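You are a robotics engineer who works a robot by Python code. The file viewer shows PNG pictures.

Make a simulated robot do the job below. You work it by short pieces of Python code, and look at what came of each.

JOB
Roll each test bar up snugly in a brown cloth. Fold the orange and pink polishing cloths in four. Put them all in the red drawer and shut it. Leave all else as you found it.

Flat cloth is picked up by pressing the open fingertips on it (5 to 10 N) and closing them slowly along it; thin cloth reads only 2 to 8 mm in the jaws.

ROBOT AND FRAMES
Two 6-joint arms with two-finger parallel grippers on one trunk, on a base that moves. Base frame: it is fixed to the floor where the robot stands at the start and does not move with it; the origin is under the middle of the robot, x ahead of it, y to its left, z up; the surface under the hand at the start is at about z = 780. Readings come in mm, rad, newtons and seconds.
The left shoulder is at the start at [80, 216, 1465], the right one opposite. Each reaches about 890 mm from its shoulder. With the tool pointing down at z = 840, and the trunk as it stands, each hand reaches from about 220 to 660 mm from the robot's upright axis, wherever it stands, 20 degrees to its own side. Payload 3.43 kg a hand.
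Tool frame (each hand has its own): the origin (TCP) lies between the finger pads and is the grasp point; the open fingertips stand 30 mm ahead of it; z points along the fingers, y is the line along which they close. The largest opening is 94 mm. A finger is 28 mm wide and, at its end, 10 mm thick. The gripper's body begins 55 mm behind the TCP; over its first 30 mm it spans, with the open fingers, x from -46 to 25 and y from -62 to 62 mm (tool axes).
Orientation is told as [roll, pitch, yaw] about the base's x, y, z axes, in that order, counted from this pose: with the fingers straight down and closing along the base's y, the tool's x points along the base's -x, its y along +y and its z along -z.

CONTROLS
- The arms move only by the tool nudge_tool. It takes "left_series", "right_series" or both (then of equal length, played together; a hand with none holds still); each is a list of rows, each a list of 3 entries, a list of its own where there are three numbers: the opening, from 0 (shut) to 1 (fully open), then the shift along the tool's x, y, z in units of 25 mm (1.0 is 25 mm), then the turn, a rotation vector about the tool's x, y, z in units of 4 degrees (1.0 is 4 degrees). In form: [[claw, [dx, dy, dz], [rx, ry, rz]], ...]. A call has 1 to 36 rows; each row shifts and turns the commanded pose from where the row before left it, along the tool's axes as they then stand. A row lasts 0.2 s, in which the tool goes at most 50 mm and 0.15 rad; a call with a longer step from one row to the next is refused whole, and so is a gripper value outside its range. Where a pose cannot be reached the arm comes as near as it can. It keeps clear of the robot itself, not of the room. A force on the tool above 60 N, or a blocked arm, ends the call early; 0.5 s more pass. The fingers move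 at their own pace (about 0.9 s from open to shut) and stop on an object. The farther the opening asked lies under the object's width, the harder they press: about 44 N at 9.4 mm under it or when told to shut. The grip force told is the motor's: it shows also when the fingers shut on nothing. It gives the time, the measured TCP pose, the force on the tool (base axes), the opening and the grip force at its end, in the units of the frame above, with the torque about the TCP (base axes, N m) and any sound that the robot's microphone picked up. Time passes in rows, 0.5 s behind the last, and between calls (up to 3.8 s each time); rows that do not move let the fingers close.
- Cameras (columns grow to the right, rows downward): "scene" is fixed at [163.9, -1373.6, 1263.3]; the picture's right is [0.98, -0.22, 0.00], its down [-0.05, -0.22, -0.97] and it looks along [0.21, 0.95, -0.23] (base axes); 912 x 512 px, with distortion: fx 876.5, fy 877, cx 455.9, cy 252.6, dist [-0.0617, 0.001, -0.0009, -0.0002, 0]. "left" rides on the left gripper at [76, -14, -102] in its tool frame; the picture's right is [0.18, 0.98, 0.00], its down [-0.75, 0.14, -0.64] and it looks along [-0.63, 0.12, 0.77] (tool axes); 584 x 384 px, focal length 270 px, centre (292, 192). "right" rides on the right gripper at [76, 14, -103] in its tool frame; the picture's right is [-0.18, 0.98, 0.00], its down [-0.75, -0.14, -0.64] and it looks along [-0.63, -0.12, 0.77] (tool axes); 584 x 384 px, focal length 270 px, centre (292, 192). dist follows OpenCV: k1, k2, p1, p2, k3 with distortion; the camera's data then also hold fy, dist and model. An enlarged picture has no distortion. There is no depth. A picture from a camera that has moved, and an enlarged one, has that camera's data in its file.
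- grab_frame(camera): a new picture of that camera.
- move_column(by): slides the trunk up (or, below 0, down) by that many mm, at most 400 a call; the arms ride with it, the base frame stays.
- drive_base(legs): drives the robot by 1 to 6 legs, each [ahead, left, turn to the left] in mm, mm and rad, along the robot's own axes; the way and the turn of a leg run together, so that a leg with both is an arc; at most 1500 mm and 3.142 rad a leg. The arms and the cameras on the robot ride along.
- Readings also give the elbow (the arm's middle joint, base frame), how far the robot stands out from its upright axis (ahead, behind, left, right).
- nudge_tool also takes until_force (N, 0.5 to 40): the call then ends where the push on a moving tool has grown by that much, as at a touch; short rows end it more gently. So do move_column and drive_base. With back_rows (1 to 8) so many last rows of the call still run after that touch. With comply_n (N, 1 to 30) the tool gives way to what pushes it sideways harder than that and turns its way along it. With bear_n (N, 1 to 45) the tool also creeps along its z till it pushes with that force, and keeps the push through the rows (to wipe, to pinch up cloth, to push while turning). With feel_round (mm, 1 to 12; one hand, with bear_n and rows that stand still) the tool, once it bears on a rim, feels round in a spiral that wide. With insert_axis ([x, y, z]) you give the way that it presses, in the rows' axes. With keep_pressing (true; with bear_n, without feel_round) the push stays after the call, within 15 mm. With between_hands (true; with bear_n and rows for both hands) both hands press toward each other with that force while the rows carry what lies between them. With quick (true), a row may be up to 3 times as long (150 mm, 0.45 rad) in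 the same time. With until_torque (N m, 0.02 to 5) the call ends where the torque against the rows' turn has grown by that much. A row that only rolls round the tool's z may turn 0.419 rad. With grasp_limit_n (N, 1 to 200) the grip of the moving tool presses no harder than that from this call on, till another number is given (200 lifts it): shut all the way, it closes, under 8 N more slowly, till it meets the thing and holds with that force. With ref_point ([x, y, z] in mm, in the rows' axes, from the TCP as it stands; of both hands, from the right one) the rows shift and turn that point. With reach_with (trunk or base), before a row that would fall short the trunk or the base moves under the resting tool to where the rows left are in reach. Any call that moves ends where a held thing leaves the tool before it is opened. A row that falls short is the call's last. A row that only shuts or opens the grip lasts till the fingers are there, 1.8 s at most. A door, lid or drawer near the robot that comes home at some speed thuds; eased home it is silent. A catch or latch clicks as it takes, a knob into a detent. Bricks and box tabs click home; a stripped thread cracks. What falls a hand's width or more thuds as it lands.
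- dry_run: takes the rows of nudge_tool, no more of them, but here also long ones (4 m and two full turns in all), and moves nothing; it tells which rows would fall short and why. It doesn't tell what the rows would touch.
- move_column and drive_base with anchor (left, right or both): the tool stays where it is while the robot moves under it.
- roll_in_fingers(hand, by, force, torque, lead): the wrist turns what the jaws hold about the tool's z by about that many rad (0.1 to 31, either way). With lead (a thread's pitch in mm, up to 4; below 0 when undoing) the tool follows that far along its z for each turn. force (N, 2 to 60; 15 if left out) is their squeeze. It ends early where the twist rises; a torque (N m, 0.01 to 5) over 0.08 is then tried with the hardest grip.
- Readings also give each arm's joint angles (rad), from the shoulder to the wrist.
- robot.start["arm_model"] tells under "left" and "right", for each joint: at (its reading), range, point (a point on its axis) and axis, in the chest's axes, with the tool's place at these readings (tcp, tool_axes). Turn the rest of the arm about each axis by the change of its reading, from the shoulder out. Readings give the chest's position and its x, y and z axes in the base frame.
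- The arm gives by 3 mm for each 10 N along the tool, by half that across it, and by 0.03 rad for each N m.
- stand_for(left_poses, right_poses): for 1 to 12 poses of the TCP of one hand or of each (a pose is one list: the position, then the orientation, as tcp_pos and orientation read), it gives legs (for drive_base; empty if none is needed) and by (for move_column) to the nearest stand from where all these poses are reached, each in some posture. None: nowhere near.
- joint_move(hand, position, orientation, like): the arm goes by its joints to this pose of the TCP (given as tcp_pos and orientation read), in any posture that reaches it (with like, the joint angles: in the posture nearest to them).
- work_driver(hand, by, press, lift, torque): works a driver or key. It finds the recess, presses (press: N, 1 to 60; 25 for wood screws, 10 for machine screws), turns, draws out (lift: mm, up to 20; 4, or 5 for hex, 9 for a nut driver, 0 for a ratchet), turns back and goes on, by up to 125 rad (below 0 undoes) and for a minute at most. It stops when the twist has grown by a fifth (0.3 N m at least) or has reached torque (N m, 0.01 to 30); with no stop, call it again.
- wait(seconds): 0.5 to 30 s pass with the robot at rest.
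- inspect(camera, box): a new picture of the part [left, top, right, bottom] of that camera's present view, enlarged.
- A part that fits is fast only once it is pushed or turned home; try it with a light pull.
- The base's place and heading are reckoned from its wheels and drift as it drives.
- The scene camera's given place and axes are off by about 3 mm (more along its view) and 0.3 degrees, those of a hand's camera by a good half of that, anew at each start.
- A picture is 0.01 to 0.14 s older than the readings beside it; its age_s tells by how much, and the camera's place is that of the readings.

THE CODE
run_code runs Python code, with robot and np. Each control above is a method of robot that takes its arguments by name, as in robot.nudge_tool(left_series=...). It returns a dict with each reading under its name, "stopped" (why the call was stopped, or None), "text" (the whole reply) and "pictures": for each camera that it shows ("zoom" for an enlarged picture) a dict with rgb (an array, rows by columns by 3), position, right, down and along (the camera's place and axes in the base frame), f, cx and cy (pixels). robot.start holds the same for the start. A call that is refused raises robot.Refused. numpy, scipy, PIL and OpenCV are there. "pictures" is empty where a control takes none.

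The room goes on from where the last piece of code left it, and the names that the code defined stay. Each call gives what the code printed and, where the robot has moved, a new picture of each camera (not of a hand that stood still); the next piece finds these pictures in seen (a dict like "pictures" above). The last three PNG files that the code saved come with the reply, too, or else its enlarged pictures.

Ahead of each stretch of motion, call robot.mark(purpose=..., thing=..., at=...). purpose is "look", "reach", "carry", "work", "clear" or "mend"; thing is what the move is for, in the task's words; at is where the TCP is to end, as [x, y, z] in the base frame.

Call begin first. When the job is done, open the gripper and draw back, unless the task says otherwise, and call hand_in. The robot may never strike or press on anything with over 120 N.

Request:
begin()

```text
The code runs in /workdir/runs/start0.
time_s: 0.0
left_tcp_pos: [403.6, 336.0, 997.3]
left_orientation: [0.0, 0.002, 0.0]
left_wrist_force: [0.0, 0.0, 0.0]
left_torque: [0.0, 0.0, 0.0]
left_gripper_width: 94.0
left_finger_force: 0.0
left_joint angles: [0.356, 0.012, 0.0, 1.991, 0.0, -2.005, -0.356]
left_elbow: [119.0, 230.0, 1103.0]
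right_tcp_pos: [374.6, -108.2, 996.0]
right_orientation: [0.004, -0.002, 0.0]
right_wrist_force: [0.0, 0.0, 0.0]
right_torque: [0.0, 0.0, 0.0]
right_gripper_width: 94.0
right_finger_force: 0.1
right_joint angles: [-0.347, -0.075, 0.0, 2.082, 0.003, -2.004, 0.349]
right_elbow: [89.0, -212.0, 1101.0]
trunk travel left (down, up): [-796.0, 44.0]
robot x, y, heading: [0.3, 4.0, -0.001]
stands out: [450.0, 330.0, 400.0, 300.0]
chest position: [0.2, 0.1, 1464.6]
chest axes: [[1.0, 0.0, -0.0002], [0.0, 1.0, 0.0], [0.0002, 0.0, 1.0]]
at 0 s; pictures: scene, right, left
```

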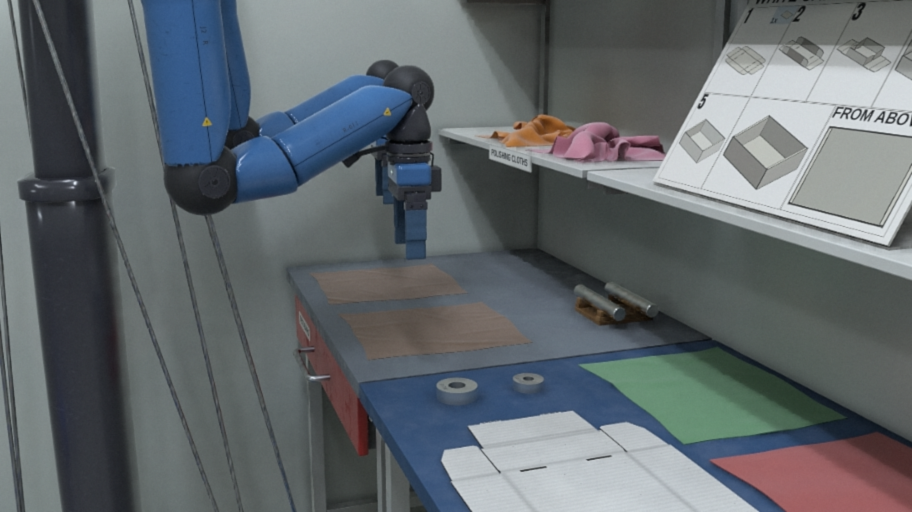

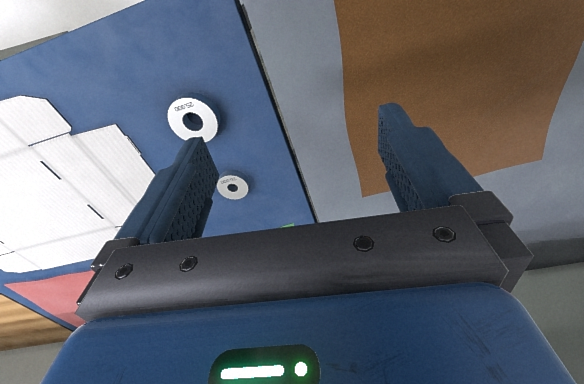

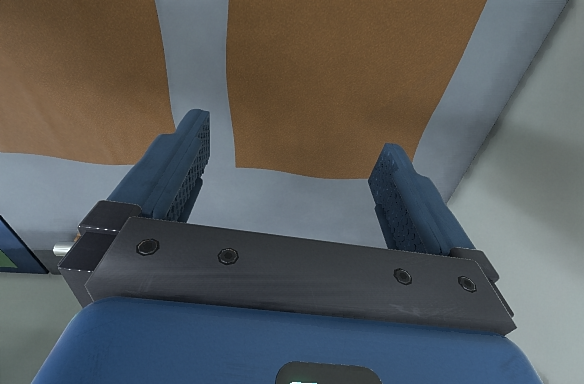

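```python
from PIL import Image
import os
print(robot.start.keys())
for k,v in robot.start['pictures'].items():
    print(k,{a:(b if a!='rgb' else b.shape) for a,b in v.items()})
print(robot.start['arm_model'])
r=robot.inspect(camera='scene',box=[270,230,570,470])
r=robot.inspect(camera='scene',box=[540,250,720,350])
r=robot.inspect(camera='scene',box=[430,90,690,200])
```

```text
dict_keys(['stopped', 'text', 'time_s', 'left_tcp_pos', 'left_orientation', 'left_wrist_force', 'left_torque', 'left_gripper_width', 'left_finger_force', 'left_joint angles', 'left_elbow', 'right_tcp_pos', 'right_orientation', 'right_wrist_force', 'right_torque', 'right_gripper_width', 'right_finger_force', 'right_joint angles', 'right_elbow', 'trunk travel left (down, up)', 'robot x, y, heading', 'stands out', 'chest position', 'chest axes', 'pictures', 'arm_model'])
scene {'position': array([  163.9, -1373.6,  1263.3]), 'right': array([ 0.9753, -0.2207,  0.    ]), 'down': array([-0.0506, -0.2238, -0.9733]), 'along': array([ 0.2148,  0.9493, -0.2295]), 'f': 876.5, 'cx': 455.9, 'cy': 252.6, 'fy': 877.0, 'dist': array([-0.0617,  0.001 , -0.0009, -0.0002,  0.    ]), 'model': 'radial', 'age_s': 0.073, 'rgb': (512, 912, 3)}
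right {'position': array([ 297.8,  -94.8, 1099.4]), 'right': array([0.1837, 0.983 , 0.0033]), 'down': array([ 0.7522, -0.1427,  0.6432]), 'along': array([ 0.6327, -0.1157, -0.7656]), 'f': 270.3, 'cx': 292.0, 'cy': 192.0, 'age_s': 0.039, 'rgb': (384, 584, 3)}
left {'position': array([ 327.9,  322.3, 1099.9]), 'right': array([-0.1845,  0.9828, -0.002 ]), 'down': array([0.7539, 0.1429, 0.6413]), 'along': array([ 0.6305,  0.1167, -0.7673]), 'f': 270.3, 'cx': 292.0, 'cy': 192.0, 'age_s': 0.047, 'rgb': (384, 584, 3)}
{'left': {'at': [0.3564, 0.01292, 0.0, 1.9909, 0.00035, -2.00538, -0.3557], 'range': [[-1.8675, 1.8675], [-1.15192, 2.16421], [0.0, 0.0], [0.03491, 2.56563], [-2.86234, 2.86234], [-2.00713, 2.00713], [-3.00197, 3.00197]], 'point': [[79.8, 215.6, 102.1], [79.8, 215.6, 0.2], [81.1, 216.1, -108.5], [118.9, 230.1, -361.7], [219.9, 267.7, -352.6], [403.6, 336.1, -262.0], [403.5, 336.1, -332.0]], 'axis': [[-0.0002, 0.0, 1.0], [0.3489, -0.9372, 0.0], [0.0, 0.0, 0.0], [0.3489, -0.9372, 0.0], [-0.8506, -0.3167, -0.4197], [0.3488, -0.9372, 0.0003], [0.0013, 0.0008, 1.0]], 'slides': [False, False, False, False, False, False, False], 'tcp': [403.3, 336.0, -467.0], 'tool_axes': [[-1.0, -0.0006, 0.0013], [-0.0006, 1.0, -0.0008], [-0.0013, -0.0008, -1.0]]}, 'right': {'at': [-0.34732, -0.07592, 0.0, 2.08288, 0.00367, -2.00451, 0.34837], 'range': [[-1.8675, 1.8675], [-1.15192, 2.16421], [0.0, 0.0], [0.03491, 2.56563], [-2.86234, 2.86234], [-2.00713, 2.00713], [-3.00197, 3.00197]], 'point': [[79.8, -215.7, 102.1], [79.8, -215.7, 0.2], [72.0, -218.5, -108.2], [88.7, -212.5, -364.0], [190.0, -175.8, -354.6], [374.0, -109.2, -263.3], [374.1, -108.9, -333.3]], 'axis': [[0.0002, 0.0, -1.0], [0.3404, -0.9403, 0.0], [0.0, 0.0, 0.0], [0.3404, -0.9403, 0.0], [0.8521, 0.3085, 0.4227], [0.3419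, -0.9397, -0.0034], [0.0015, 0.0041, -1.0]], 'slides': [False, False, False, False, False, False, False], 'tcp': [374.3, -108.3, -468.3], 'tool_axes': [[-1.0, -0.0006, -0.0015], [-0.0006, 1.0, 0.0041], [0.0015, 0.0041, -1.0]]}}
at 0 s; pictures: 002_zoom.png, 003_zoom.png, 004_zoom.png
```

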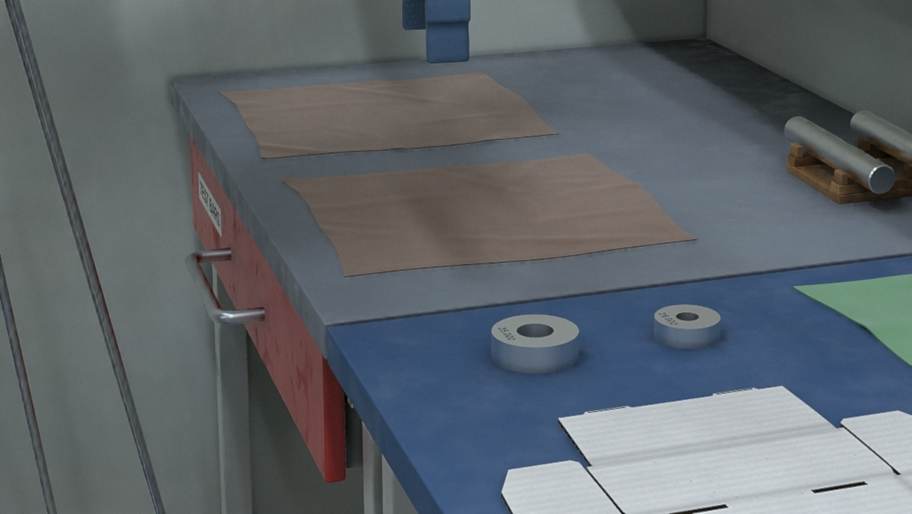

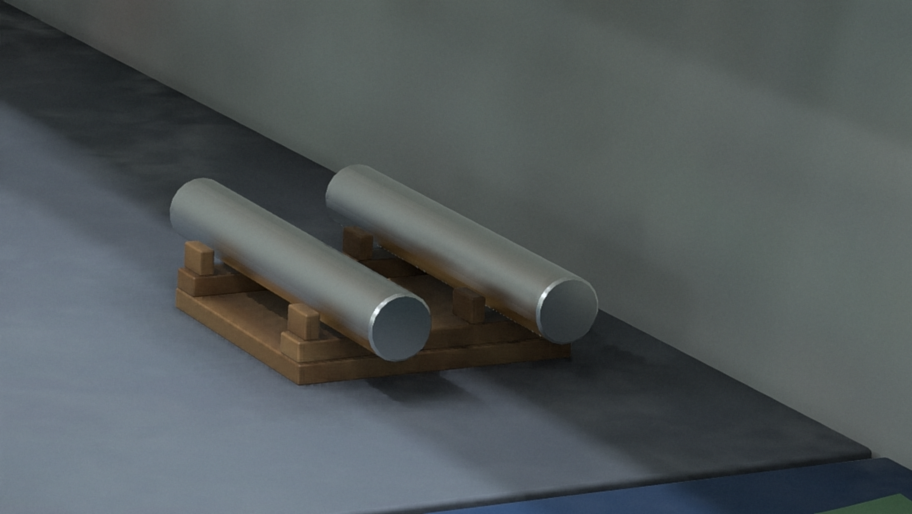

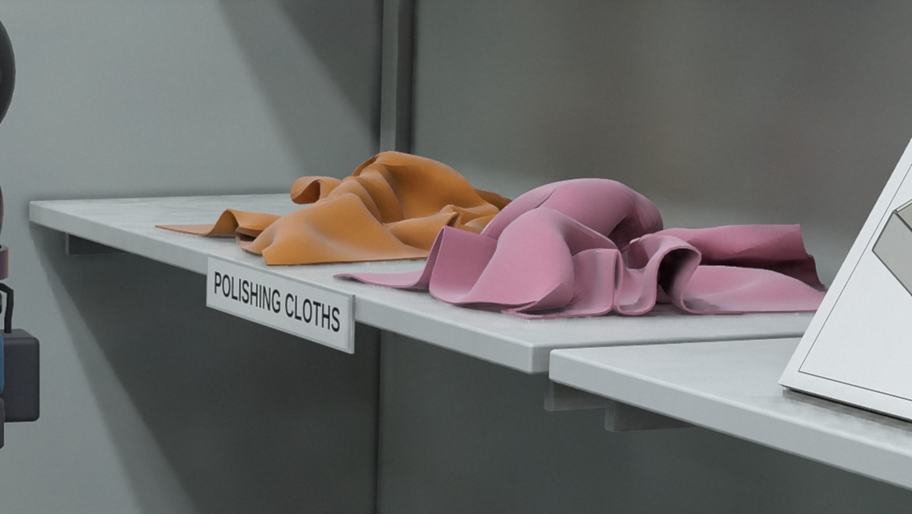

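```python
import cv2
from scipy.spatial.transform import Rotation as Rot
np.set_printoptions(precision=1,suppress=True,linewidth=160)
def ray(cam,u,v):
    f=cam['f']; fy=cam.get('fy',f) or f
    x=(u-cam['cx'])/f; y=(v-cam['cy'])/fy
    d=cam.get('dist',None)
    if d is not None and np.any(d):
        K=np.array([[f,0,cam['cx']],[0,fy,cam['cy']],[0,0,1]])
        p=cv2.undistortPoints(np.array([[[u,v]]],float),K,np.array(d,float))[0,0]; x,y=p
    r=np.array(cam['right'])*x+np.array(cam['down'])*y+np.array(cam['along'])
    return np.array(cam['position'],float),r/np.linalg.norm(r)
def hit(cam,u,v,val=780.,ax=2):
    o,r=ray(cam,u,v); t=(val-o[ax])/r[ax]; return o+t*r
def proj(cam,P):
    P=np.atleast_2d(np.array(P,float))-np.array(cam['position'])
    X=np.stack([P@np.array(cam['right']),P@np.array(cam['down']),P@np.array(cam['along'])],1)
    f=cam['f']; fy=cam.get('fy',f) or f
    K=np.array([[f,0,cam['cx']],[0,fy,cam['cy']],[0,0,1]])
    d=cam.get('dist',None)
    d=np.zeros(5) if d is None else np.array(d,float)
    return cv2.projectPoints(X.reshape(-1,1,3),np.zeros(3),np.zeros(3),K,d)[0].reshape(-1,2)
def tri(*obs):
    A=np.zeros((3,3));b=np.zeros(3);R=[]
    for cam,u,v in obs:
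        o,r=ray(cam,u,v); M=np.eye(3)-np.outer(r,r); A+=M;b+=M@o;R.append((o,M))
    p=np.linalg.solve(A,b)
    return p,[round(float(np.linalg.norm(M@(p-o))),1) for o,M in R]
S=robot.start['pictures']
z1=robot.inspect(camera='scene',box=[270,230,570,470])['pictures']['zoom']
print({a:(b if a!='rgb' else b.shape) for a,b in z1.items()})
z2=robot.inspect(camera='scene',box=[540,250,720,350])['pictures']['zoom']
z3=robot.inspect(camera='scene',box=[430,90,690,200])['pictures']['zoom']
for n,p in dict(c1_nl=(219,92),c1_fl=(484,72),c1_fr=(558,134),c1_nr=(264,158),c2_nl=(284,180),c2_fl=(590,153),c2_fr=(696,239),c2_nr=(344,276),tabNL=(172,79),tabNR=(328,325),tabFL=(706,38)).items():
    print(n,hit(z1,*p))
print('tabFR',hit(z2,870,450))
print(tri((z1,696,239),(S['right'],362,197)))
print(tri((z1,590,153),(S['right'],541,160)))
print(tri((z1,558,134),(S['left'],236,167)))
print('L',hit(S['left'],236,167),hit(S['left'],410,177))
print('R',hit(S['right'],362,197),hit(S['right'],541,160))
```

```text
{'position': array([  163.9, -1373.6,  1263.3]), 'right': array([ 1. , -0.2,  0. ]), 'down': array([-0.1, -0.2, -1. ]), 'along': array([ 0.2,  0.9, -0.2]), 'f': 1865.0, 'cx': 533.0, 'cy': 48.0, 'age_s': 0.073, 'rgb': (514, 912, 3)}
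c1_nl [258.5 504.7 780. ]
c1_fl [540.4 527.9 780. ]
c1_fr [561.2 275.1 780. ]
c1_nr [283.7 256.9 780. ]
c2_nl [295.1 186.1 780. ]
c2_fl [574.9 207.3 780. ]
c2_fr [596.8 -41.8 780. ]
c2_nr [316.1 -64.  780. ]
tabNL [213.4 570.6 780. ]
tabNR [ 293.2 -158.7  780. ]
tabFL [822.3 630.5 780. ]
tabFR [901.5 -92.1 780. ]
(array([597.4, -36.2, 776.9]), [1.6, 1.6])
(array([576.1, 218.3, 775.2]), [2.1, 2.1])
(array([562.6, 283.1, 777.3]), [0.6, 0.6])
L [559.8 283.5 780. ] [530.1 536.4 780. ]
R [592.3 -37.  780. ] [569.3 212.4 780. ]
at 0 s; pictures: 005_zoom.png, 006_zoom.png, 007_zoom.png
```

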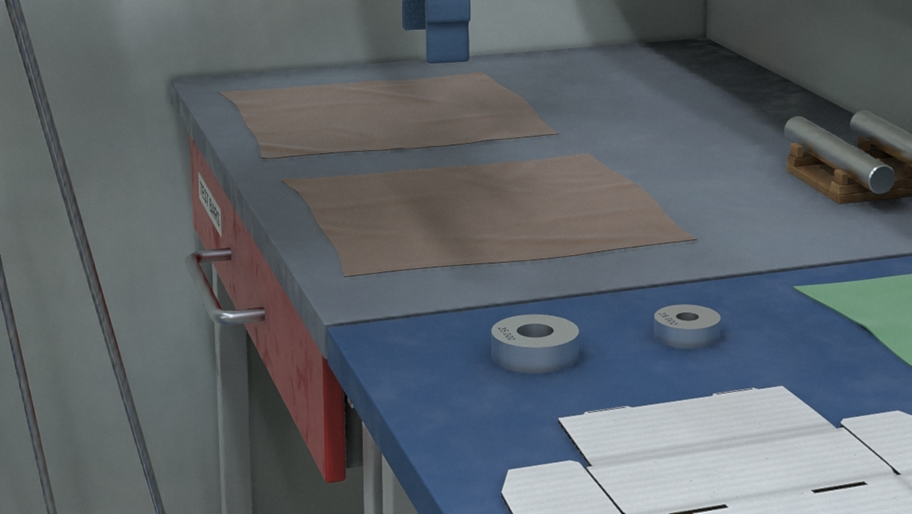

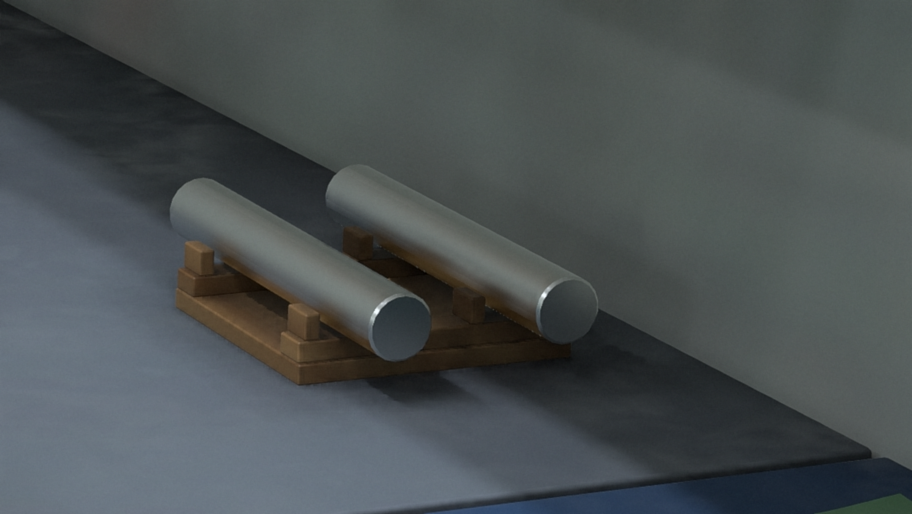

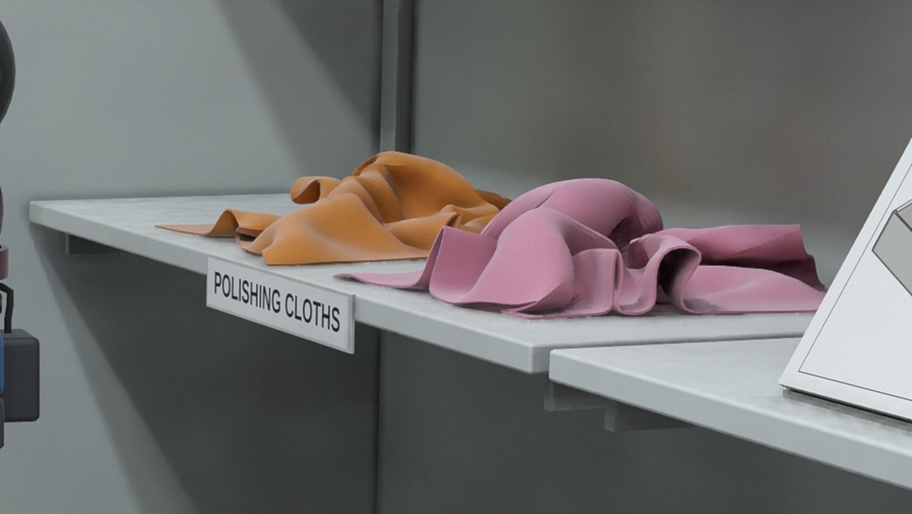

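```python
np.set_printoptions(precision=3,suppress=True,linewidth=160)
print(z2['f'],z3['f'])
print('rack',hit(z2,299,384),hit(z2,177,306),hit(z2,571,359))
za=robot.inspect(camera='scene',box=[400,0,720,180])['pictures']['zoom']
zb=robot.inspect(camera='scene',box=[270,280,420,470])['pictures']['zoom']
zc=robot.inspect(camera='left',box=[0,190,150,300])['pictures']['zoom']
```

```text
4398.7 3056.3
rack [740.376  17.886 780.   ] [731.207 116.358 780.   ] [846.807  23.511 780.   ]
at 0 s; pictures: 008_zoom.png, 009_zoom.png, 010_zoom.png
```

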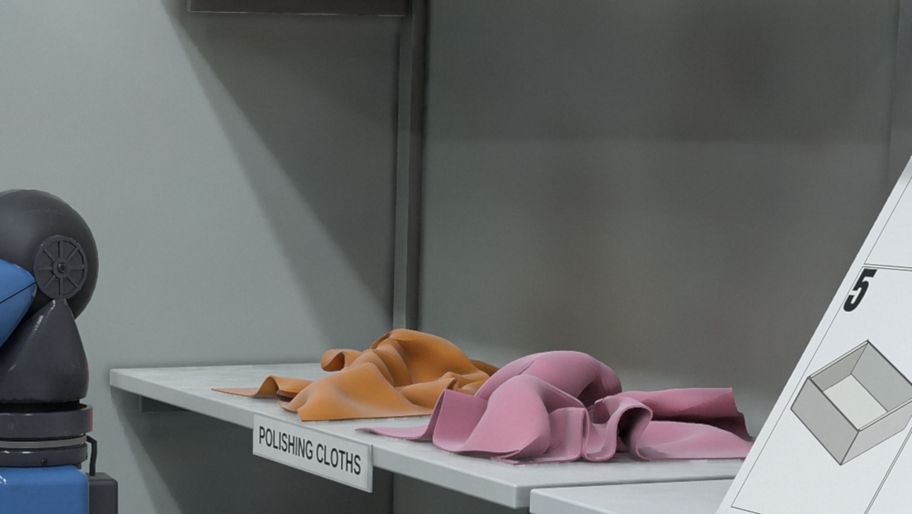

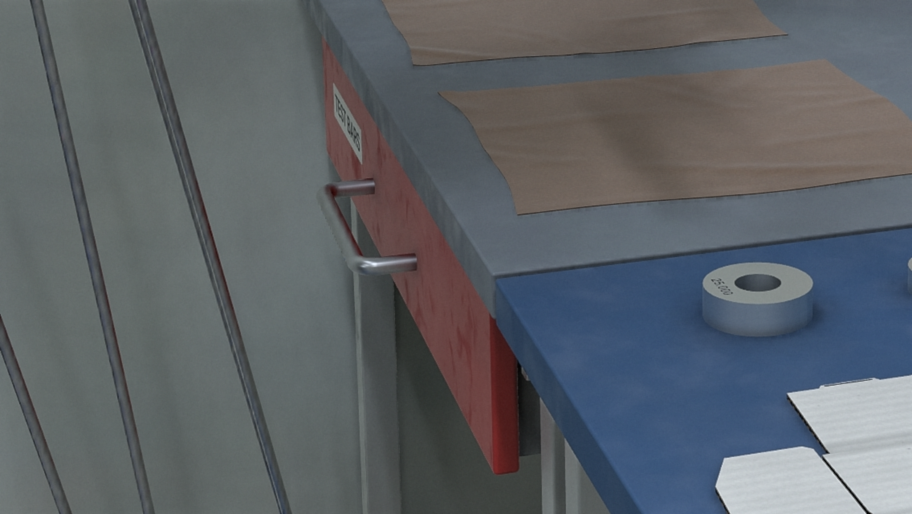

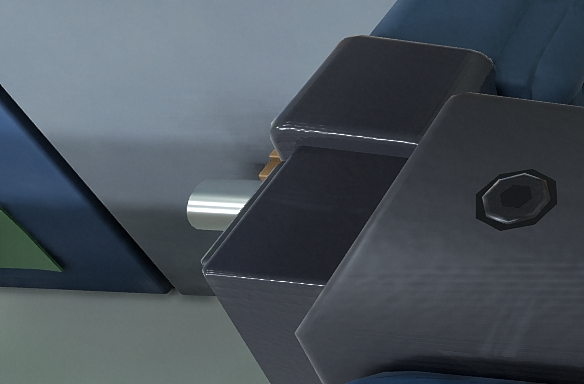

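```python
np.set_printoptions(precision=1,suppress=True,linewidth=160)
TH=np.radians(5.9)
U=np.array([np.cos(TH),np.sin(TH),0]);V=np.array([-np.sin(TH),np.cos(TH),0]);Z=np.array([0,0,1.])
O=np.array([293.,-155,0])
def B(p): p=np.array(p,float)-O; return np.stack([p@U,p@V,p@Z],-1)
def W(u,v,z): return O+u*U+v*V+z*Z
def hitB(cam,px,py,val,ax):
    o,r=ray(cam,px,py); n=[U,V,Z][ax]; t=(val-(o-O)@n)/(r@n); return B(o+t*r)
for n,p in dict(c1_nl=(219,92),c1_fl=(484,72),c1_fr=(558,134),c1_nr=(264,158),c2_nl=(284,180),c2_fl=(590,153),c2_fr=(696,239),c2_nr=(344,276),tabNL=(172,79),tabNR=(328,325),tabFL=(706,38)).items():
    print(n,hitB(z1,*p,778,2))
print('FR',hitB(z2,870,450,778,2))
print('shelf',hitB(z3,532,346,0,1),hitB(z3,532,373,0,1),hitB(z3,30,202,735,1),hitB(z3,812,334,0,1))
print('upper bracket',hitB(za,189,12,700,1),hitB(za,405,15,700,1))
print('low bracket',hitB(z3,67,253,700,1),hitB(z3,67,234,700,1))
print('drawer front',[hitB(zb,*p,0,0) for p in [(490,316),(493,472),(324,40),(329,158),(416,262),(374,186)]])
print('handle',[hitB(zb,*p,-45,0) for p in [(358,265),(327,192)]])
print('robot',B([0,0,0]),B([80,216,0]),B([80,-216,0]))
for zz in (805,810,815,820):
    print(zz,[hitB(z2,*p,zz,2) for p in [(400,327),(567,311),(200,208),(355,194)]])
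print('rack',[hitB(z2,*p,778,2) for p in [(299,384),(177,306),(571,359)]])
print(tri((z2,400,327),(zc,190,205))[0],B(tri((z2,400,327),(zc,190,205))[0]))
```

```text
c1_nl [ 34.7 667.5 778. ]
c1_fl [318.6 661.5 778. ]
c1_fr [313.3 406.9 778. ]
c1_nr [ 34.3 417.3 778. ]
c2_nl [ 38.4 345.4 778. ]
c2_fl [320.  337.7 778. ]
c2_fr [316.2  86.7 778. ]
c2_nr [ 33.6  93.5 778. ]
tabNL [ -3.5 737.9 778. ]
tabNR [  0.9   1.3 778. ]
tabFL [610.8 734.9 778. ]
FR [615.3   4.9 778. ]
shelf [ 354.9    0.  1078.8] [ 355.3   -0.  1066.9] [ 356.9  735.  1077.6] [ 495.1   -0.  1078.1]
upper bracket [ 412.  700. 1358.] [ 596.8  700.  1358.5]
low bracket [ 371.1  700.  1047.2] [ 371.1  700.  1059.5]
drawer front [array([  0. ,  17.8, 747.8]), array([ -0. ,  21.5, 651. ]), array([ -0. , 638. , 739.9]), array([  0. , 638.9, 639.7]), array([  0. , 249.6, 694. ]), array([ -0. , 412.1, 692. ])]
handle [array([-45. , 202.6, 715.1]), array([-45. , 329.9, 720.5])]
robot [-275.5  184.3    0. ] [-173.7  390.9    0. ] [-218.1  -38.8    0. ]
805 [array([489.4, 103.7, 805. ]), array([554.7, 101.7, 805. ]), array([492.1, 264.3, 805. ]), array([558. , 263.2, 805. ])]
810 [array([481.3,  89.4, 810. ]), array([545.9,  87.5, 810. ]), array([483.9, 248.4, 810. ]), array([549.2, 247.2, 810. ])]
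815 [array([473.2,  75.2, 815. ]), array([537.1,  73.3, 815. ]), array([475.8, 232.4, 815. ]), array([540.3, 231.3, 815. ])]
820 [array([465.1,  61. , 820. ]), array([528.2,  59.1, 820. ]), array([467.7, 216.4, 820. ]), array([531.5, 215.3, 820. ])]
rack [array([465.7, 131.5, 778. ]), array([466.7, 230.8, 778. ]), array([572.6, 126.1, 778. ])]
[766.4  -8.7 808. ] [485.9  96.9 808. ]
at 0 s; pictures: none, as the robot has not moved
```

```python
R0=np.diag([-1.,1,-1])
def ori2R(o): return Rot.from_euler('xyz',o).as_matrix()@R0
def R2ori(R): return Rot.from_matrix(R@R0.T).as_euler('xyz')
AM=robot.start['arm_model']
def fk(h,q,chest,CA):
    m=AM[h]; Rr=np.eye(3); t=np.zeros(3); pts=[]
    for i in range(7):
        p=np.array(m['point'][i]); a=np.array(m['axis'][i]); pts.append(Rr@p+t)
        if np.linalg.norm(a)<0.5: continue
        Ri=Rot.from_rotvec(a/np.linalg.norm(a)*(q[i]-m['at'][i])).as_matrix()
        t=t+Rr@(p-Ri@p); Rr=Rr@Ri
    tcp=Rr@np.array(m['tcp'])+t; Rt=Rr@np.array(m['tool_axes']).T
    C=np.array(CA).T
    return C@tcp+chest, C@Rt, [C@p+chest for p in pts]
from scipy.optimize import least_squares
def ik(h,p,R,q0,chest,CA):
    idx=[0,1,3,4,5,6]; rg=np.array(AM[h]['range'])[idx]
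    def f(x):
        q=np.zeros(7);q[idx]=x; a,b,_=fk(h,q,chest,CA)
        return np.r_[(a-p),200*Rot.from_matrix(b@R.T).as_rotvec()]
    x0=np.clip(np.array(q0)[idx],rg[:,0]+1e-4,rg[:,1]-1e-4)
    s=least_squares(f,x0,bounds=(rg[:,0],rg[:,1]),xtol=1e-5,ftol=1e-6)
    q=np.zeros(7);q[idx]=s.x
    return q,np.linalg.norm(s.fun)
st=robot.start
for h in ('left','right'):
    a,b,pts=fk(h,st[h+'_joint angles'],np.array(st['chest position']),st['chest axes']); print(a,R2ori(b),pts[3],pts[5])
sc=S['scene']
for yy in (0,100,150,-100,-150):
    print(yy,[hit(sc,*p,yy,1) for p in [(205,215),(290,505)]],[hit(sc,*p,yy,1) for p in [(25,0),(215,505)]])
print('col',hit(sc,25,300,0,1),hit(sc,118,300,0,1))
print('label',hitB(z3,207,257,353,0),hitB(z3,353,352,353,0))
robot.inspect(camera='scene',box=[330,50,470,280])
robot.inspect(camera='left',box=[130,90,290,250])
robot.inspect(camera='scene',box=[330,300,450,370])
```

```text
[403.1 335.9 997.2] [-0.  0.  0.] [ 118.7  230.1 1102.8] [ 403.6  336.  1202.2]
[ 374.9 -108.3  996.2] [ 0. -0. -0.] [  89.1 -212.3 1100.6] [ 374.5 -109.1 1201.2]
0 [array([  78.5,    0. , 1011.2]), array([184.8,   0. , 504.3])] [array([-152.8,    0. , 1331.9]), array([ 61.1,   0. , 518.4])]
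100 [array([ 72.2, 100. , 992.9]), array([186.3, 100. , 449. ])] [array([-175.8,  100. , 1336.9]), array([ 53.6, 100. , 464.2])]
150 [array([ 69.1, 150. , 983.7]), array([187. , 150. , 421.4])] [array([-187.4,  150. , 1339.4]), array([ 49.9, 150. , 437.1])]
-100 [array([  84.7, -100. , 1029.6]), array([ 183.2, -100. ,  559.5])] [array([-129.7, -100. , 1326.9]), array([  68.6, -100. ,  572.7])]
-150 [array([  87.8, -150. , 1038.7]), array([ 182.5, -150. ,  587.2])] [array([-118.2, -150. , 1324.4]), array([  72.3, -150. ,  599.8])]
col [-196.7    0.   891.9] [-61.    0.  883.6]
label [ 353.   395.6 1076.7] [ 353.   190.6 1050.9]
at 0 s; pictures: 011_zoom.png, 012_zoom.png, 013_zoom.png
```

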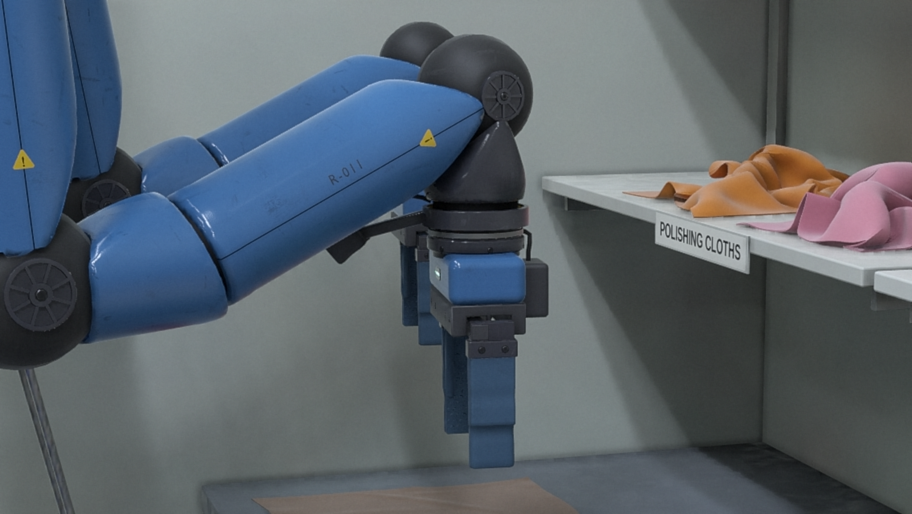

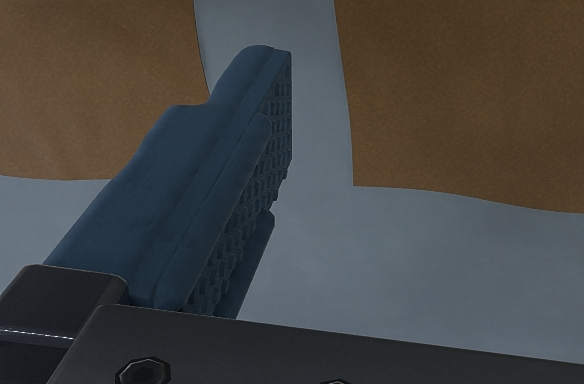

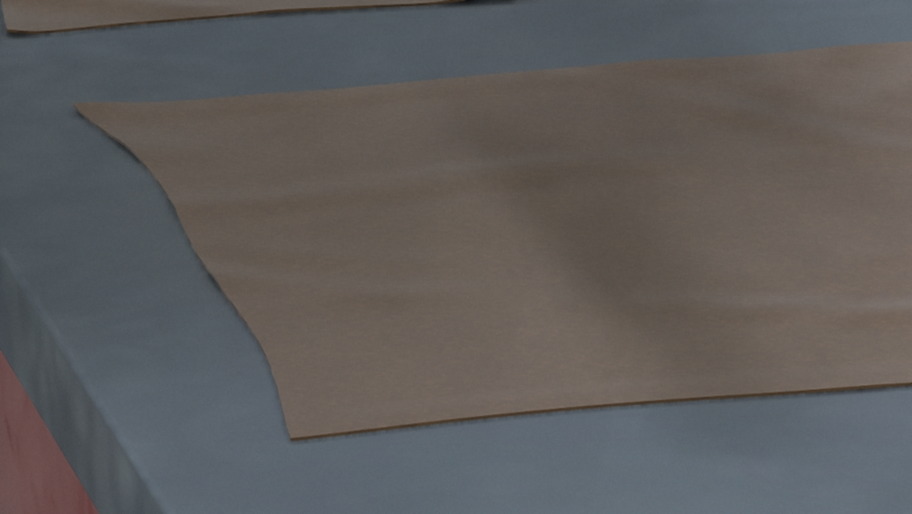

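```python
from scipy.interpolate import PchipInterpolator
last=dict(robot.start)
HO=dict(O=O.copy(),TH=TH)   # bench frame as the robot reckons it
def Rz(a): return Rot.from_euler('z',a).as_matrix()
def k2pose(k):
    # k: u,v,z of the fingertip middle; yaw,tilt,lean (deg); opening mm
    Rb=Rz(HO['TH']); R=Rb@Rot.from_euler('XYZ',[k[5],k[4],k[3]],degrees=True).as_matrix()@R0
    tip=HO['O']+Rb@np.array(k[:3],float)
    return tip-30*R[:,2],R
def pose2k(p,R,w):
    Rb=Rz(HO['TH']); tip=np.array(p)+30*R[:,2]
    e=Rot.from_matrix(Rb.T@R@R0.T).as_euler('XYZ',degrees=True)
    return np.r_[Rb.T@(tip-HO['O']),e[2],e[1],e[0],w]
def HB(p): return (np.array(p,float)-HO['O'])@Rz(HO['TH'])
def now(h): return pose2k(last[h+'_tcp_pos'],ori2R(last[h+'_orientation']),last[h+'_gripper_width'])
cmd={h:now(h) for h in ('left','right')}
def upd(r,show=True):
    for k,v in r.items():
        if k not in('pictures','text'): last[k]=v
    if show:
        print('t',r.get('time_s'),'stopped:',r.get('stopped'),'chest z',last['chest position'][2])
        for h in ('left','right'):
            print(' ',h,now(h),'F',np.array(last[h+'_wrist_force'])@Rz(HO['TH']),'grip',last[h+'_finger_force'])
        for ln in r['text'].split('\n'):
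            if any(w in ln.lower() for w in ('sound','heard','short','thud','click','bump','mean','note')): print('  >',ln)
    return r
def sample(keys,vmax=40,wmax=7.5,nmin=2,ease=True):
    # keys: {hand:[k0,k1,...]} same count; vmax mm/row, wmax deg/row (number or per segment)
    hs=list(keys); n=len(keys[hs[0]])-1
    vm=np.broadcast_to(vmax,(n,)); wm=np.broadcast_to(wmax,(n,)); T=[0]
    for i in range(n):
        d=0.3
        for h in hs:
            p0,Ra=k2pose(keys[h][i]);p1,Rb_=k2pose(keys[h][i+1])
            d=max(d,np.linalg.norm(p1-p0)/vm[i],np.degrees(Rot.from_matrix(Ra.T@Rb_).magnitude())/wm[i])
        T.append(T[-1]+d)
    T=np.array(T); I={h:PchipInterpolator(T,np.array(keys[h],float)) for h in hs}
    N=max(nmin,int(np.ceil(T[-1]+(1.5 if ease else 0))))
    while True:
        w=np.ones(N)
        if ease and N>=4: w[0]=w[-1]=0.4; w[1]=min(w[1],0.85); w[-2]=min(w[-2],0.85)
        t=np.r_[0,np.cumsum(w)]/w.sum()*T[-1]
        out={h:I[h](t) for h in hs}; ok=True
        for h in hs:
            P=[k2pose(k) for k in out[h]]
            for a,b in zip(P[:-1],P[1:]):
                if np.linalg.norm(b[0]-a[0])>49 or Rot.from_matrix(a[1].T@b[1]).magnitude()>0.147: ok=False
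        if ok: return out
        N+=1
def torows(ks):
    P=[k2pose(k) for k in ks]; rows=[]
    for a,b,k in zip(P[:-1],P[1:],ks[1:]):
        rows.append([float(np.clip(k[6]/94,0,1)),[float(x) for x in a[1].T@(b[0]-a[0])/25],[float(x) for x in np.degrees(Rot.from_matrix(a[1].T@b[1]).as_rotvec())/4]])
    return rows
def start_k(h,free):
    k=now(h) if free else cmd[h].copy()
    k[6]=cmd[h][6]
    k[3]+=360*round((cmd[h][3]-k[3])/360)
    return k
def go(L=None,R=None,vmax=38,wmax=7.5,free=True,hold=0,dry=False,ease=True,nmin=2,show=True,**kw):
    keys={}
    if L is not None: keys['left']=[start_k('left',free)]+[np.array(k,float) for k in L]
    if R is not None: keys['right']=[start_k('right',free)]+[np.array(k,float) for k in R]
    s=sample(keys,vmax,wmax,nmin,ease)
    for h in s: s[h]=np.vstack([s[h]]+[s[h][-1:]]*hold)
    rows={h:torows(s[h]) for h in s}; n=len(next(iter(rows.values())))
    if dry:
        print('rows',n); r=robot.dry_run(**{h+'_series':rows[h][:36] for h in rows}); print(r['text']); return s
    for i in range(0,n,36):
        r=robot.nudge_tool(**{h+'_series':rows[h][i:i+36] for h in rows},**kw)
        upd(r,show and (i+36>=n or bool(r['stopped'])))
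        if r['stopped']: break
    for h in s:
        cmd[h]=s[h][-1].copy()
        if r['stopped'] or 'bear_n' in kw or 'comply_n' in kw:
            y=cmd[h][3]; cmd[h][:6]=now(h)[:6]; cmd[h][3]+=360*round((y-cmd[h][3])/360)
    return r
def mark(purpose,thing,k):
    robot.mark(purpose=purpose,thing=thing,at=[float(x) for x in k2pose(k)[0]])
def arm(h,k,dz=0,q0=None,base=None):
    chest=np.array(last['chest position'],float)+[0,0,dz]; CA=last['chest axes']
    if base is not None:
        chest=np.r_[(HO['O']+Rz(HO['TH'])@np.array([base[0],base[1],0]))[:2],base[2]]; CA=Rz(HO['TH']+(base[3] if len(base)>3 else 0)).T
    p,R=k2pose(k); q,e=ik(h,p,R,last[h+'_joint angles'] if q0 is None else q0,chest,CA)
    pts=fk(h,q,chest,CA)[2]; el,wr=HB(pts[3]),HB(pts[5])
    seg=[el+(wr-el)*t for t in np.linspace(0,1,20)]
    def dshelf(x): return np.hypot(max(353-x[0],0),max(1050-x[2],x[2]-1079,0))
    return dict(err=round(e,1),q=np.round(q,2).tolist(),elbow=el,wrist=wr,shelf=round(min(dshelf(x) for x in seg)-42))
def topview(cam,u0,u1,v0,v1,z=779,s=2,hand=False,grid=50):
    # picture: up = +u, left = +v
    uu,vv=np.meshgrid(np.arange(u1,u0,-1/s),np.arange(v1,v0,-1/s),indexing='ij')
    Pb=np.stack([uu,vv,np.full_like(uu,z)],-1).reshape(-1,3)
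    P=(HO['O']+Pb@Rz(HO['TH']).T) if hand else (O+Pb@Rz(TH).T)
    Q=P-cam['position']; X=np.stack([Q@cam['right'],Q@cam['down'],Q@cam['along']],1)
    x=X[:,0]/X[:,2];y=X[:,1]/X[:,2]; d=cam.get('dist')
    if d is not None:
        r2=x*x+y*y; kk=1+d[0]*r2+d[1]*r2*r2; x,y=x*kk+2*d[2]*x*y+d[3]*(r2+2*x*x),y*kk+d[2]*(r2+2*y*y)+2*d[3]*x*y
    mx=(cam['f']*x+cam['cx']);my=(cam.get('fy',cam['f'])*y+cam['cy']); mx[X[:,2]<=1]=-9
    im=cv2.remap(np.ascontiguousarray(cam['rgb']),mx.reshape(uu.shape).astype('f4'),my.reshape(uu.shape).astype('f4'),cv2.INTER_CUBIC)
    if grid:
        ov=im.copy()
        for g in range(int(np.ceil(u0/grid))*grid,int(u1)+1,grid):
            r_=int(round((u1-g)*s)); cv2.line(ov,(0,r_),(im.shape[1],r_),(255,255,0),1); cv2.putText(im,str(g),(2,r_-3),0,0.4,(255,255,255),1); cv2.putText(ov,str(g),(2,r_-3),0,0.4,(255,255,255),1)
        for g in range(int(np.ceil(v0/grid))*grid,int(v1)+1,grid):
            c=int(round((v1-g)*s)); cv2.line(ov,(c,0),(c,im.shape[0]),(255,255,0),1); cv2.putText(im,str(g),(c+2,12),0,0.4,(255,255,255),1); cv2.putText(ov,str(g),(c+2,12),0,0.4,(255,255,255),1)
        im=cv2.addWeighted(im,0.72,ov,0.28,0)
    return im
def save(im,n): Image.fromarray(im).save(n+'.png')
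save(topview(z1,-30,400,20,760,s=1.6),'t1')
save(np.hstack([topview(S['left'],-30,400,330,760,s=1.6,z=778),topview(S['right'],-30,400,-20,400,s=1.6,z=778)]),'t2')
for dz in (-220,-260):
    print(dz,arm('right',[492,183,800,90,-35,0,30],dz))
    print(dz,arm('left',[558,183,800,-90,-35,0,30],dz))
    print(dz,arm('left',[20,538,780,0,0,0,94],dz))
```

```text
-220 {'err': np.float64(0.0), 'q': [-0.47, 0.87, 0.0, 0.68, -0.25, -0.98, -1.12], 'elbow': array([  61.9,   69.3, 1038.1]), 'wrist': array([357.3, 183. , 992.5]), 'shelf': 14}
-220 {'err': np.float64(0.0), 'q': [-0.23, 0.99, 0.0, 0.42, -0.25, -0.85, -1.12], 'elbow': array([ 132.3,  284.1, 1078.4]), 'wrist': array([423.2, 182.9, 992.5]), 'shelf': -7}
-220 {'err': np.float64(15.1), 'q': [0.75, -0.29, 0.0, 2.36, 0.0, -2.01, -0.65], 'elbow': array([-227.5,  349.7,  886.8]), 'wrist': array([   8.4,  529.1, 1006.7]), 'shelf': 305}
-260 {'err': np.float64(0.0), 'q': [-0.47, 0.85, 0.0, 0.83, -0.23, -1.12, -1.16], 'elbow': array([ 58.9,  68.2, 993.5]), 'wrist': array([357.3, 183. , 992.5]), 'shelf': 15}
-260 {'err': np.float64(0.0), 'q': [-0.23, 0.93, 0.0, 0.67, -0.22, -1.03, -1.18], 'elbow': array([ 122.2,  287.6, 1019.1]), 'wrist': array([423.2, 182.9, 992.5]), 'shelf': 9}
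-260 {'err': np.float64(35.9), 'q': [0.75, -0.31, 0.0, 2.47, 0.0, -2.01, -0.65], 'elbow': array([-234.5,  344.4,  848.6]), 'wrist': array([ -7.8, 516.7, 994.1]), 'shelf': 323}
at 0 s; pictures: t1.png, t2.png
```

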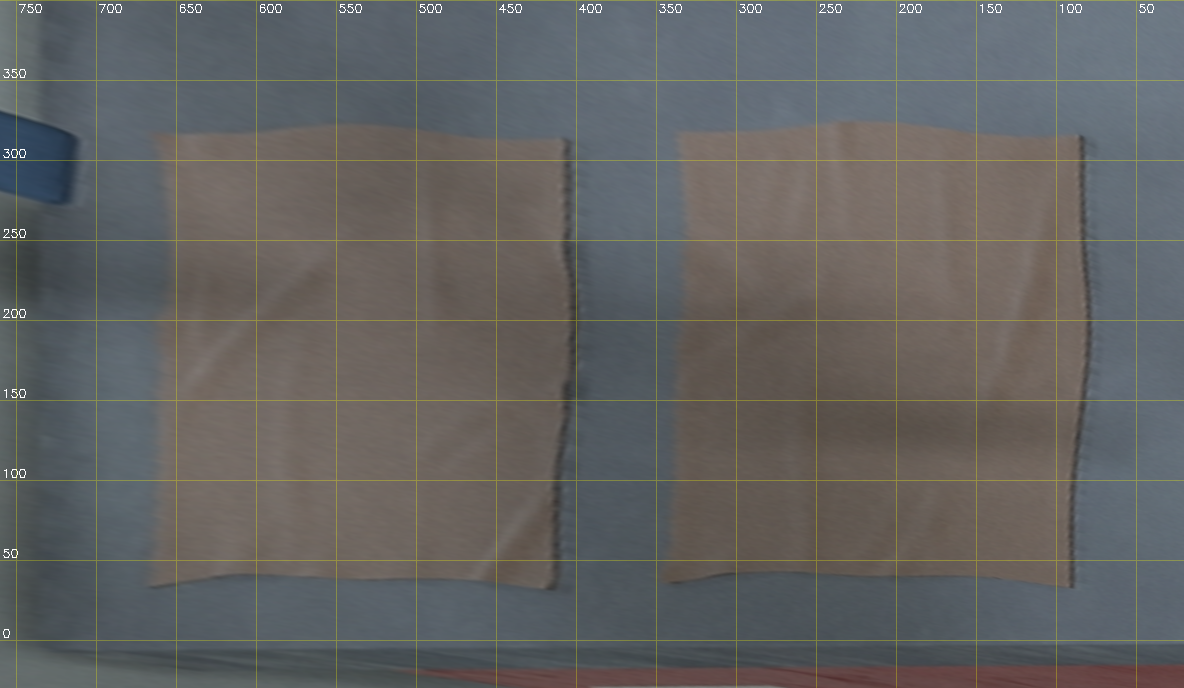

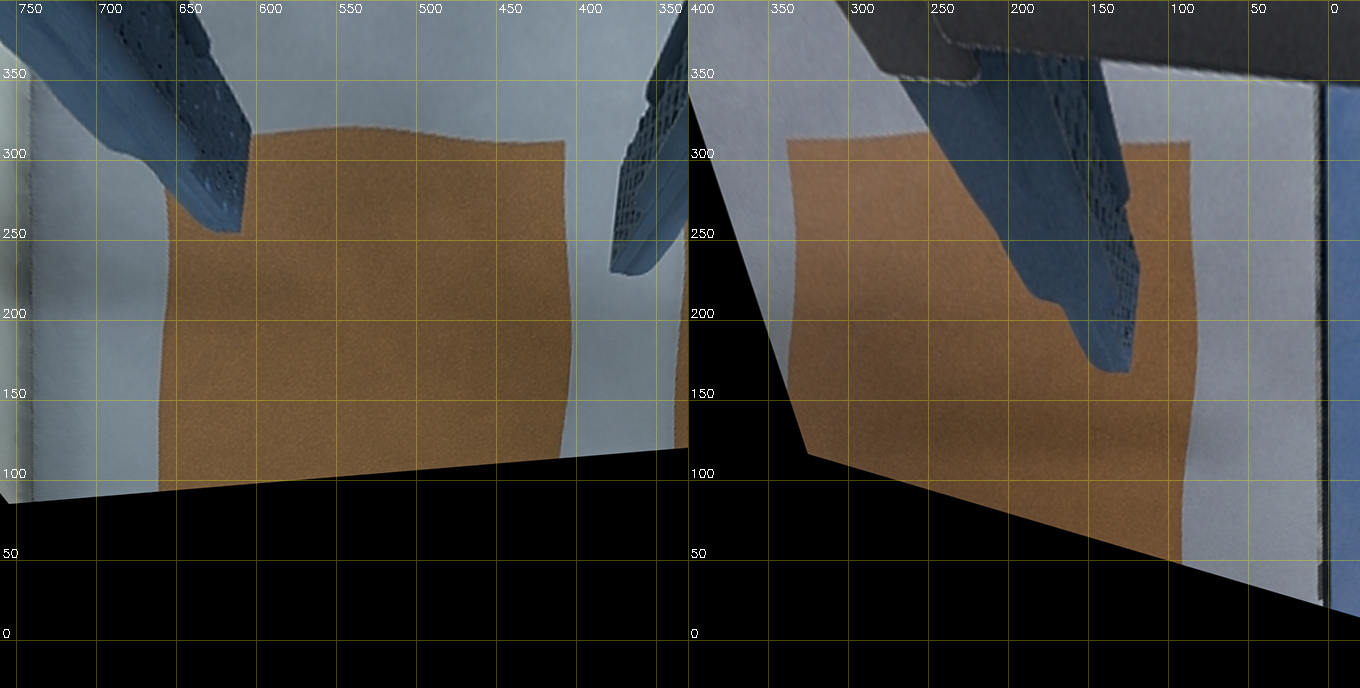

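```python
kl=[72,537,785,0,0,0,94]; kr=[72,216,785,0,0,0,94]
print(now('left'),now('right'))
mark('reach','brown cloths',kl)
r=go(L=[[78,530,835,0,0,0,94],kl],R=[[76,200,835,0,0,0,94],kr],vmax=[40,22])
print(r['text'])
```

```text
[160.4 477.  967.3  -5.9   0.1   0.   94. ] [ 86.1  38.3 966.   -5.9  -0.1   0.2  94. ]
t 2.5 stopped: None chest z 1464.6
  left [ 72.3 537.1 784.6  -0.2   0.   -0.1  94. ] F [ 0.4  0.7 -1.2] grip 0.0
  right [ 71.6 216.2 785.   -0.1   0.   -0.2  94. ] F [-0.1 -1.2  1.3] grip 0.0
time_s: 2.5
left_tcp_pos: [309.7, 386.7, 814.6]
left_orientation: [-0.002, 0.0, 0.1]
left_wrist_force: [0.3, 0.7, -1.2]
left_torque: [-0.18, 0.01, 0.08]
left_gripper_width: 94.0
left_finger_force: 0.0
left_joint angles: [0.641, -0.164, 0.0, 1.593, 0.0, -1.431, -0.541]
left_elbow: [62.0, 202.0, 1101.0]
right_tcp_pos: [342.0, 67.5, 815.0]
right_orientation: [-0.004, 0.0, 0.101]
right_wrist_force: [0.0, -1.2, 1.3]
right_torque: [0.05, 0.29, -0.18]
right_gripper_width: 94.0
right_finger_force: 0.0
right_joint angles: [-0.826, 0.117, 0.0, 1.288, -0.003, -1.407, 0.726]
right_elbow: [134.0, -158.0, 1109.0]
left joints allow a turn about the tool's z of: [2.443, -3.491]
right joints allow a turn about the tool's z of: [2.269, -3.665]
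trunk travel left (down, up): [-796.0, 44.0]
robot x, y, heading: [0.3, 4.0, -0.001]
stands out: [400.0, 330.0, 450.0, 310.0]
chest position: [0.2, 0.0, 1464.6]
chest axes: [[1.0, 0.0, -0.0001], [0.0, 1.0, 0.0], [0.0001, 0.0, 1.0]]
at 2 s; pictures: scene, right, left
```

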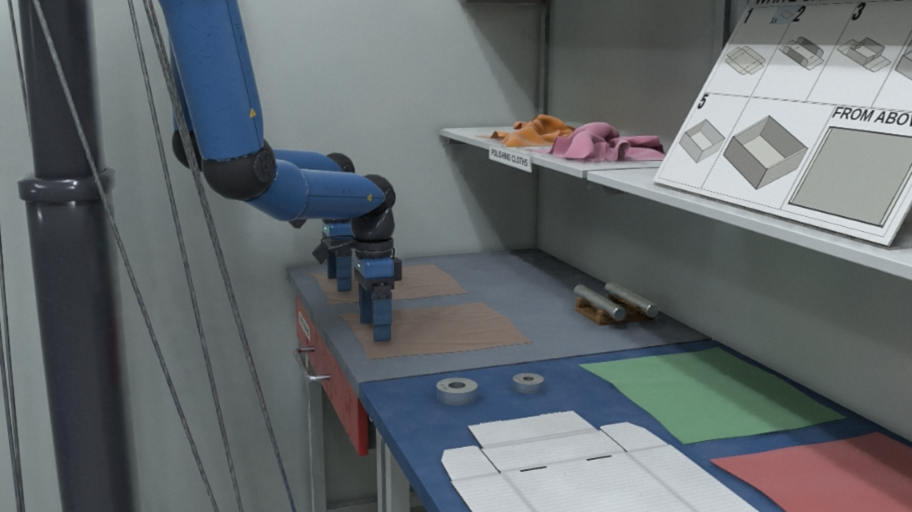

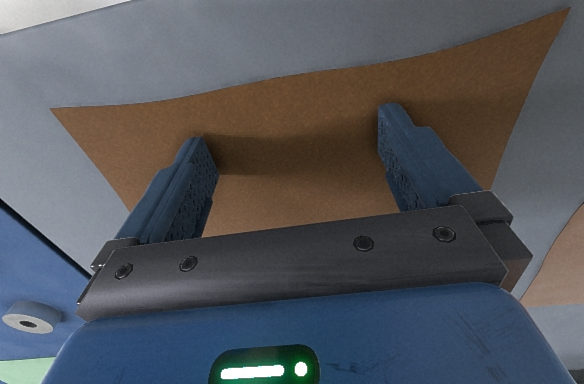

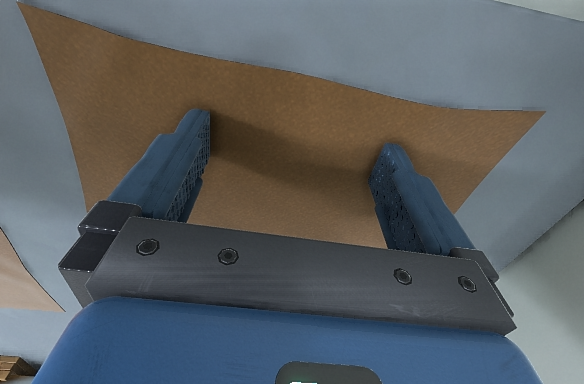

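```python
L=seen['left'];Rr=seen['right']
def hh(cam,u,v,z=778,ax=2):
    o,r=ray(cam,u,v); n=Rz(HO['TH'])[:,ax]; t=(z-(o-HO['O'])@n)/(r@n); return HB(o+t*r)
print('R',[hh(Rr,*p) for p in [(51,108),(150,101),(290,77),(430,56),(570,8),(0,35),(130,1)]])
print('L',[hh(L,*p) for p in [(18,3),(150,43),(290,70),(430,104),(545,112),(490,1),(583,21)]])
print(B(tri((L,18,3),(z1,264,158))[0]),B(tri((L,545,112),(z1,219,92))[0]),B(tri((Rr,51,108),(z1,344,276))[0]),B(tri((Rr,570,8),(z1,284,180))[0]))
```

```text
R [array([ 28.7,  91.3, 778. ]), array([ 35.1, 145.9, 778. ]), array([ 36.8, 221.1, 778. ]), array([ 39.7, 288.3, 778. ]), array([ 31.1, 344.7, 778. ]), array([ -5.9,  94.4, 778. ]), array([ -6.4, 160.1, 778. ])]
L [array([ 29.4, 411.2, 778. ]), array([ 35. , 464.1, 778. ]), array([ 34.9, 529.4, 778. ]), array([ 38.2, 604.9, 778. ]), array([ 31.1, 667.8, 778. ]), array([ -7.4, 607.4, 778. ]), array([ -8.3, 652. , 778. ])]
[ 31.2 411.5 779.2] [ 33.  668.1 777.7] [ 30.9  90.8 778.4] [ 34.7 344.7 777.9]
at 2 s; pictures: none, as the robot has not moved
```

```python
mark('work','brown cloths',[15,537,778,0,0,0,94])
def still(n,o): return [[o,[0,0,0],[0,0,0]] for _ in range(n)]
steps=[3,7,9.5,9.5,9.5,9,6.5,3]
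rows=still(5,1.0)+[[1.0,[s/25,0,0],[0,0,0]] for s in steps]
r=upd(robot.nudge_tool(left_series=rows,right_series=rows,bear_n=4))
print(r['text'])
for h in cmd: cmd[h][:6]=now(h)[:6]
robot.inspect(camera='scene',box=[270,250,470,380])
```

```text
t 5.5 stopped: stopped in row 13 (right hand): the arm was blocked; the commanded pose is now the measured one chest z 1464.7
  left [ 26.  537.9 781.6  -0.3  -0.3  -0.   94. ] F [1.4 0.6 0.2] grip 0.0
  right [ 21.9 217.6 781.5  -0.2  -0.2   0.1  94. ] F [ 1.5 -0.6  0.6] grip 0.0
time_s: 5.5
left_tcp_pos: [263.4, 382.7, 811.6]
left_orientation: [0.0, -0.005, 0.098]
left_wrist_force: [1.3, 0.7, 0.2]
left_torque: [0.0, 0.24, 0.02]
left_gripper_width: 94.0
left_finger_force: 0.0
left_joint angles: [0.742, -0.267, 0.0, 1.674, 0.003, -1.401, -0.646]
left_elbow: [36.0, 175.0, 1106.0]
right_tcp_pos: [292.3, 63.6, 811.5]
right_orientation: [0.002, -0.004, 0.099]
right_wrist_force: [1.5, -0.4, 0.6]
right_torque: [0.07, 0.23, -0.12]
right_gripper_width: 94.0
right_finger_force: 0.0
right_joint angles: [-0.922, 0.014, 0.0, 1.4, -0.002, -1.41, 0.822]
right_elbow: [105.0, -182.0, 1103.0]
left joints allow a turn about the tool's z of: [2.269, -3.665]
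right joints allow a turn about the tool's z of: [2.094, -3.84]
the left forearm leant on something, up to 47 N
trunk travel left (down, up): [-796.0, 44.0]
robot x, y, heading: [0.3, 4.0, -0.001]
stands out: [340.0, 330.0, 450.0, 310.0]
chest position: [0.2, 0.1, 1464.7]
chest axes: [[1.0, 0.0001, -0.0002], [-0.0001, 1.0, -0.0001], [0.0002, 0.0001, 1.0]]
hardest press of base, trunk or arm so far: 47 N
stops so far: 1
stopped in row 13 (right hand): the arm was blocked; the commanded pose is now the measured one
at 6 s; hardest press of base, trunk or arm so far: 47 N; pictures: scene, right, left, 017_zoom.png
```

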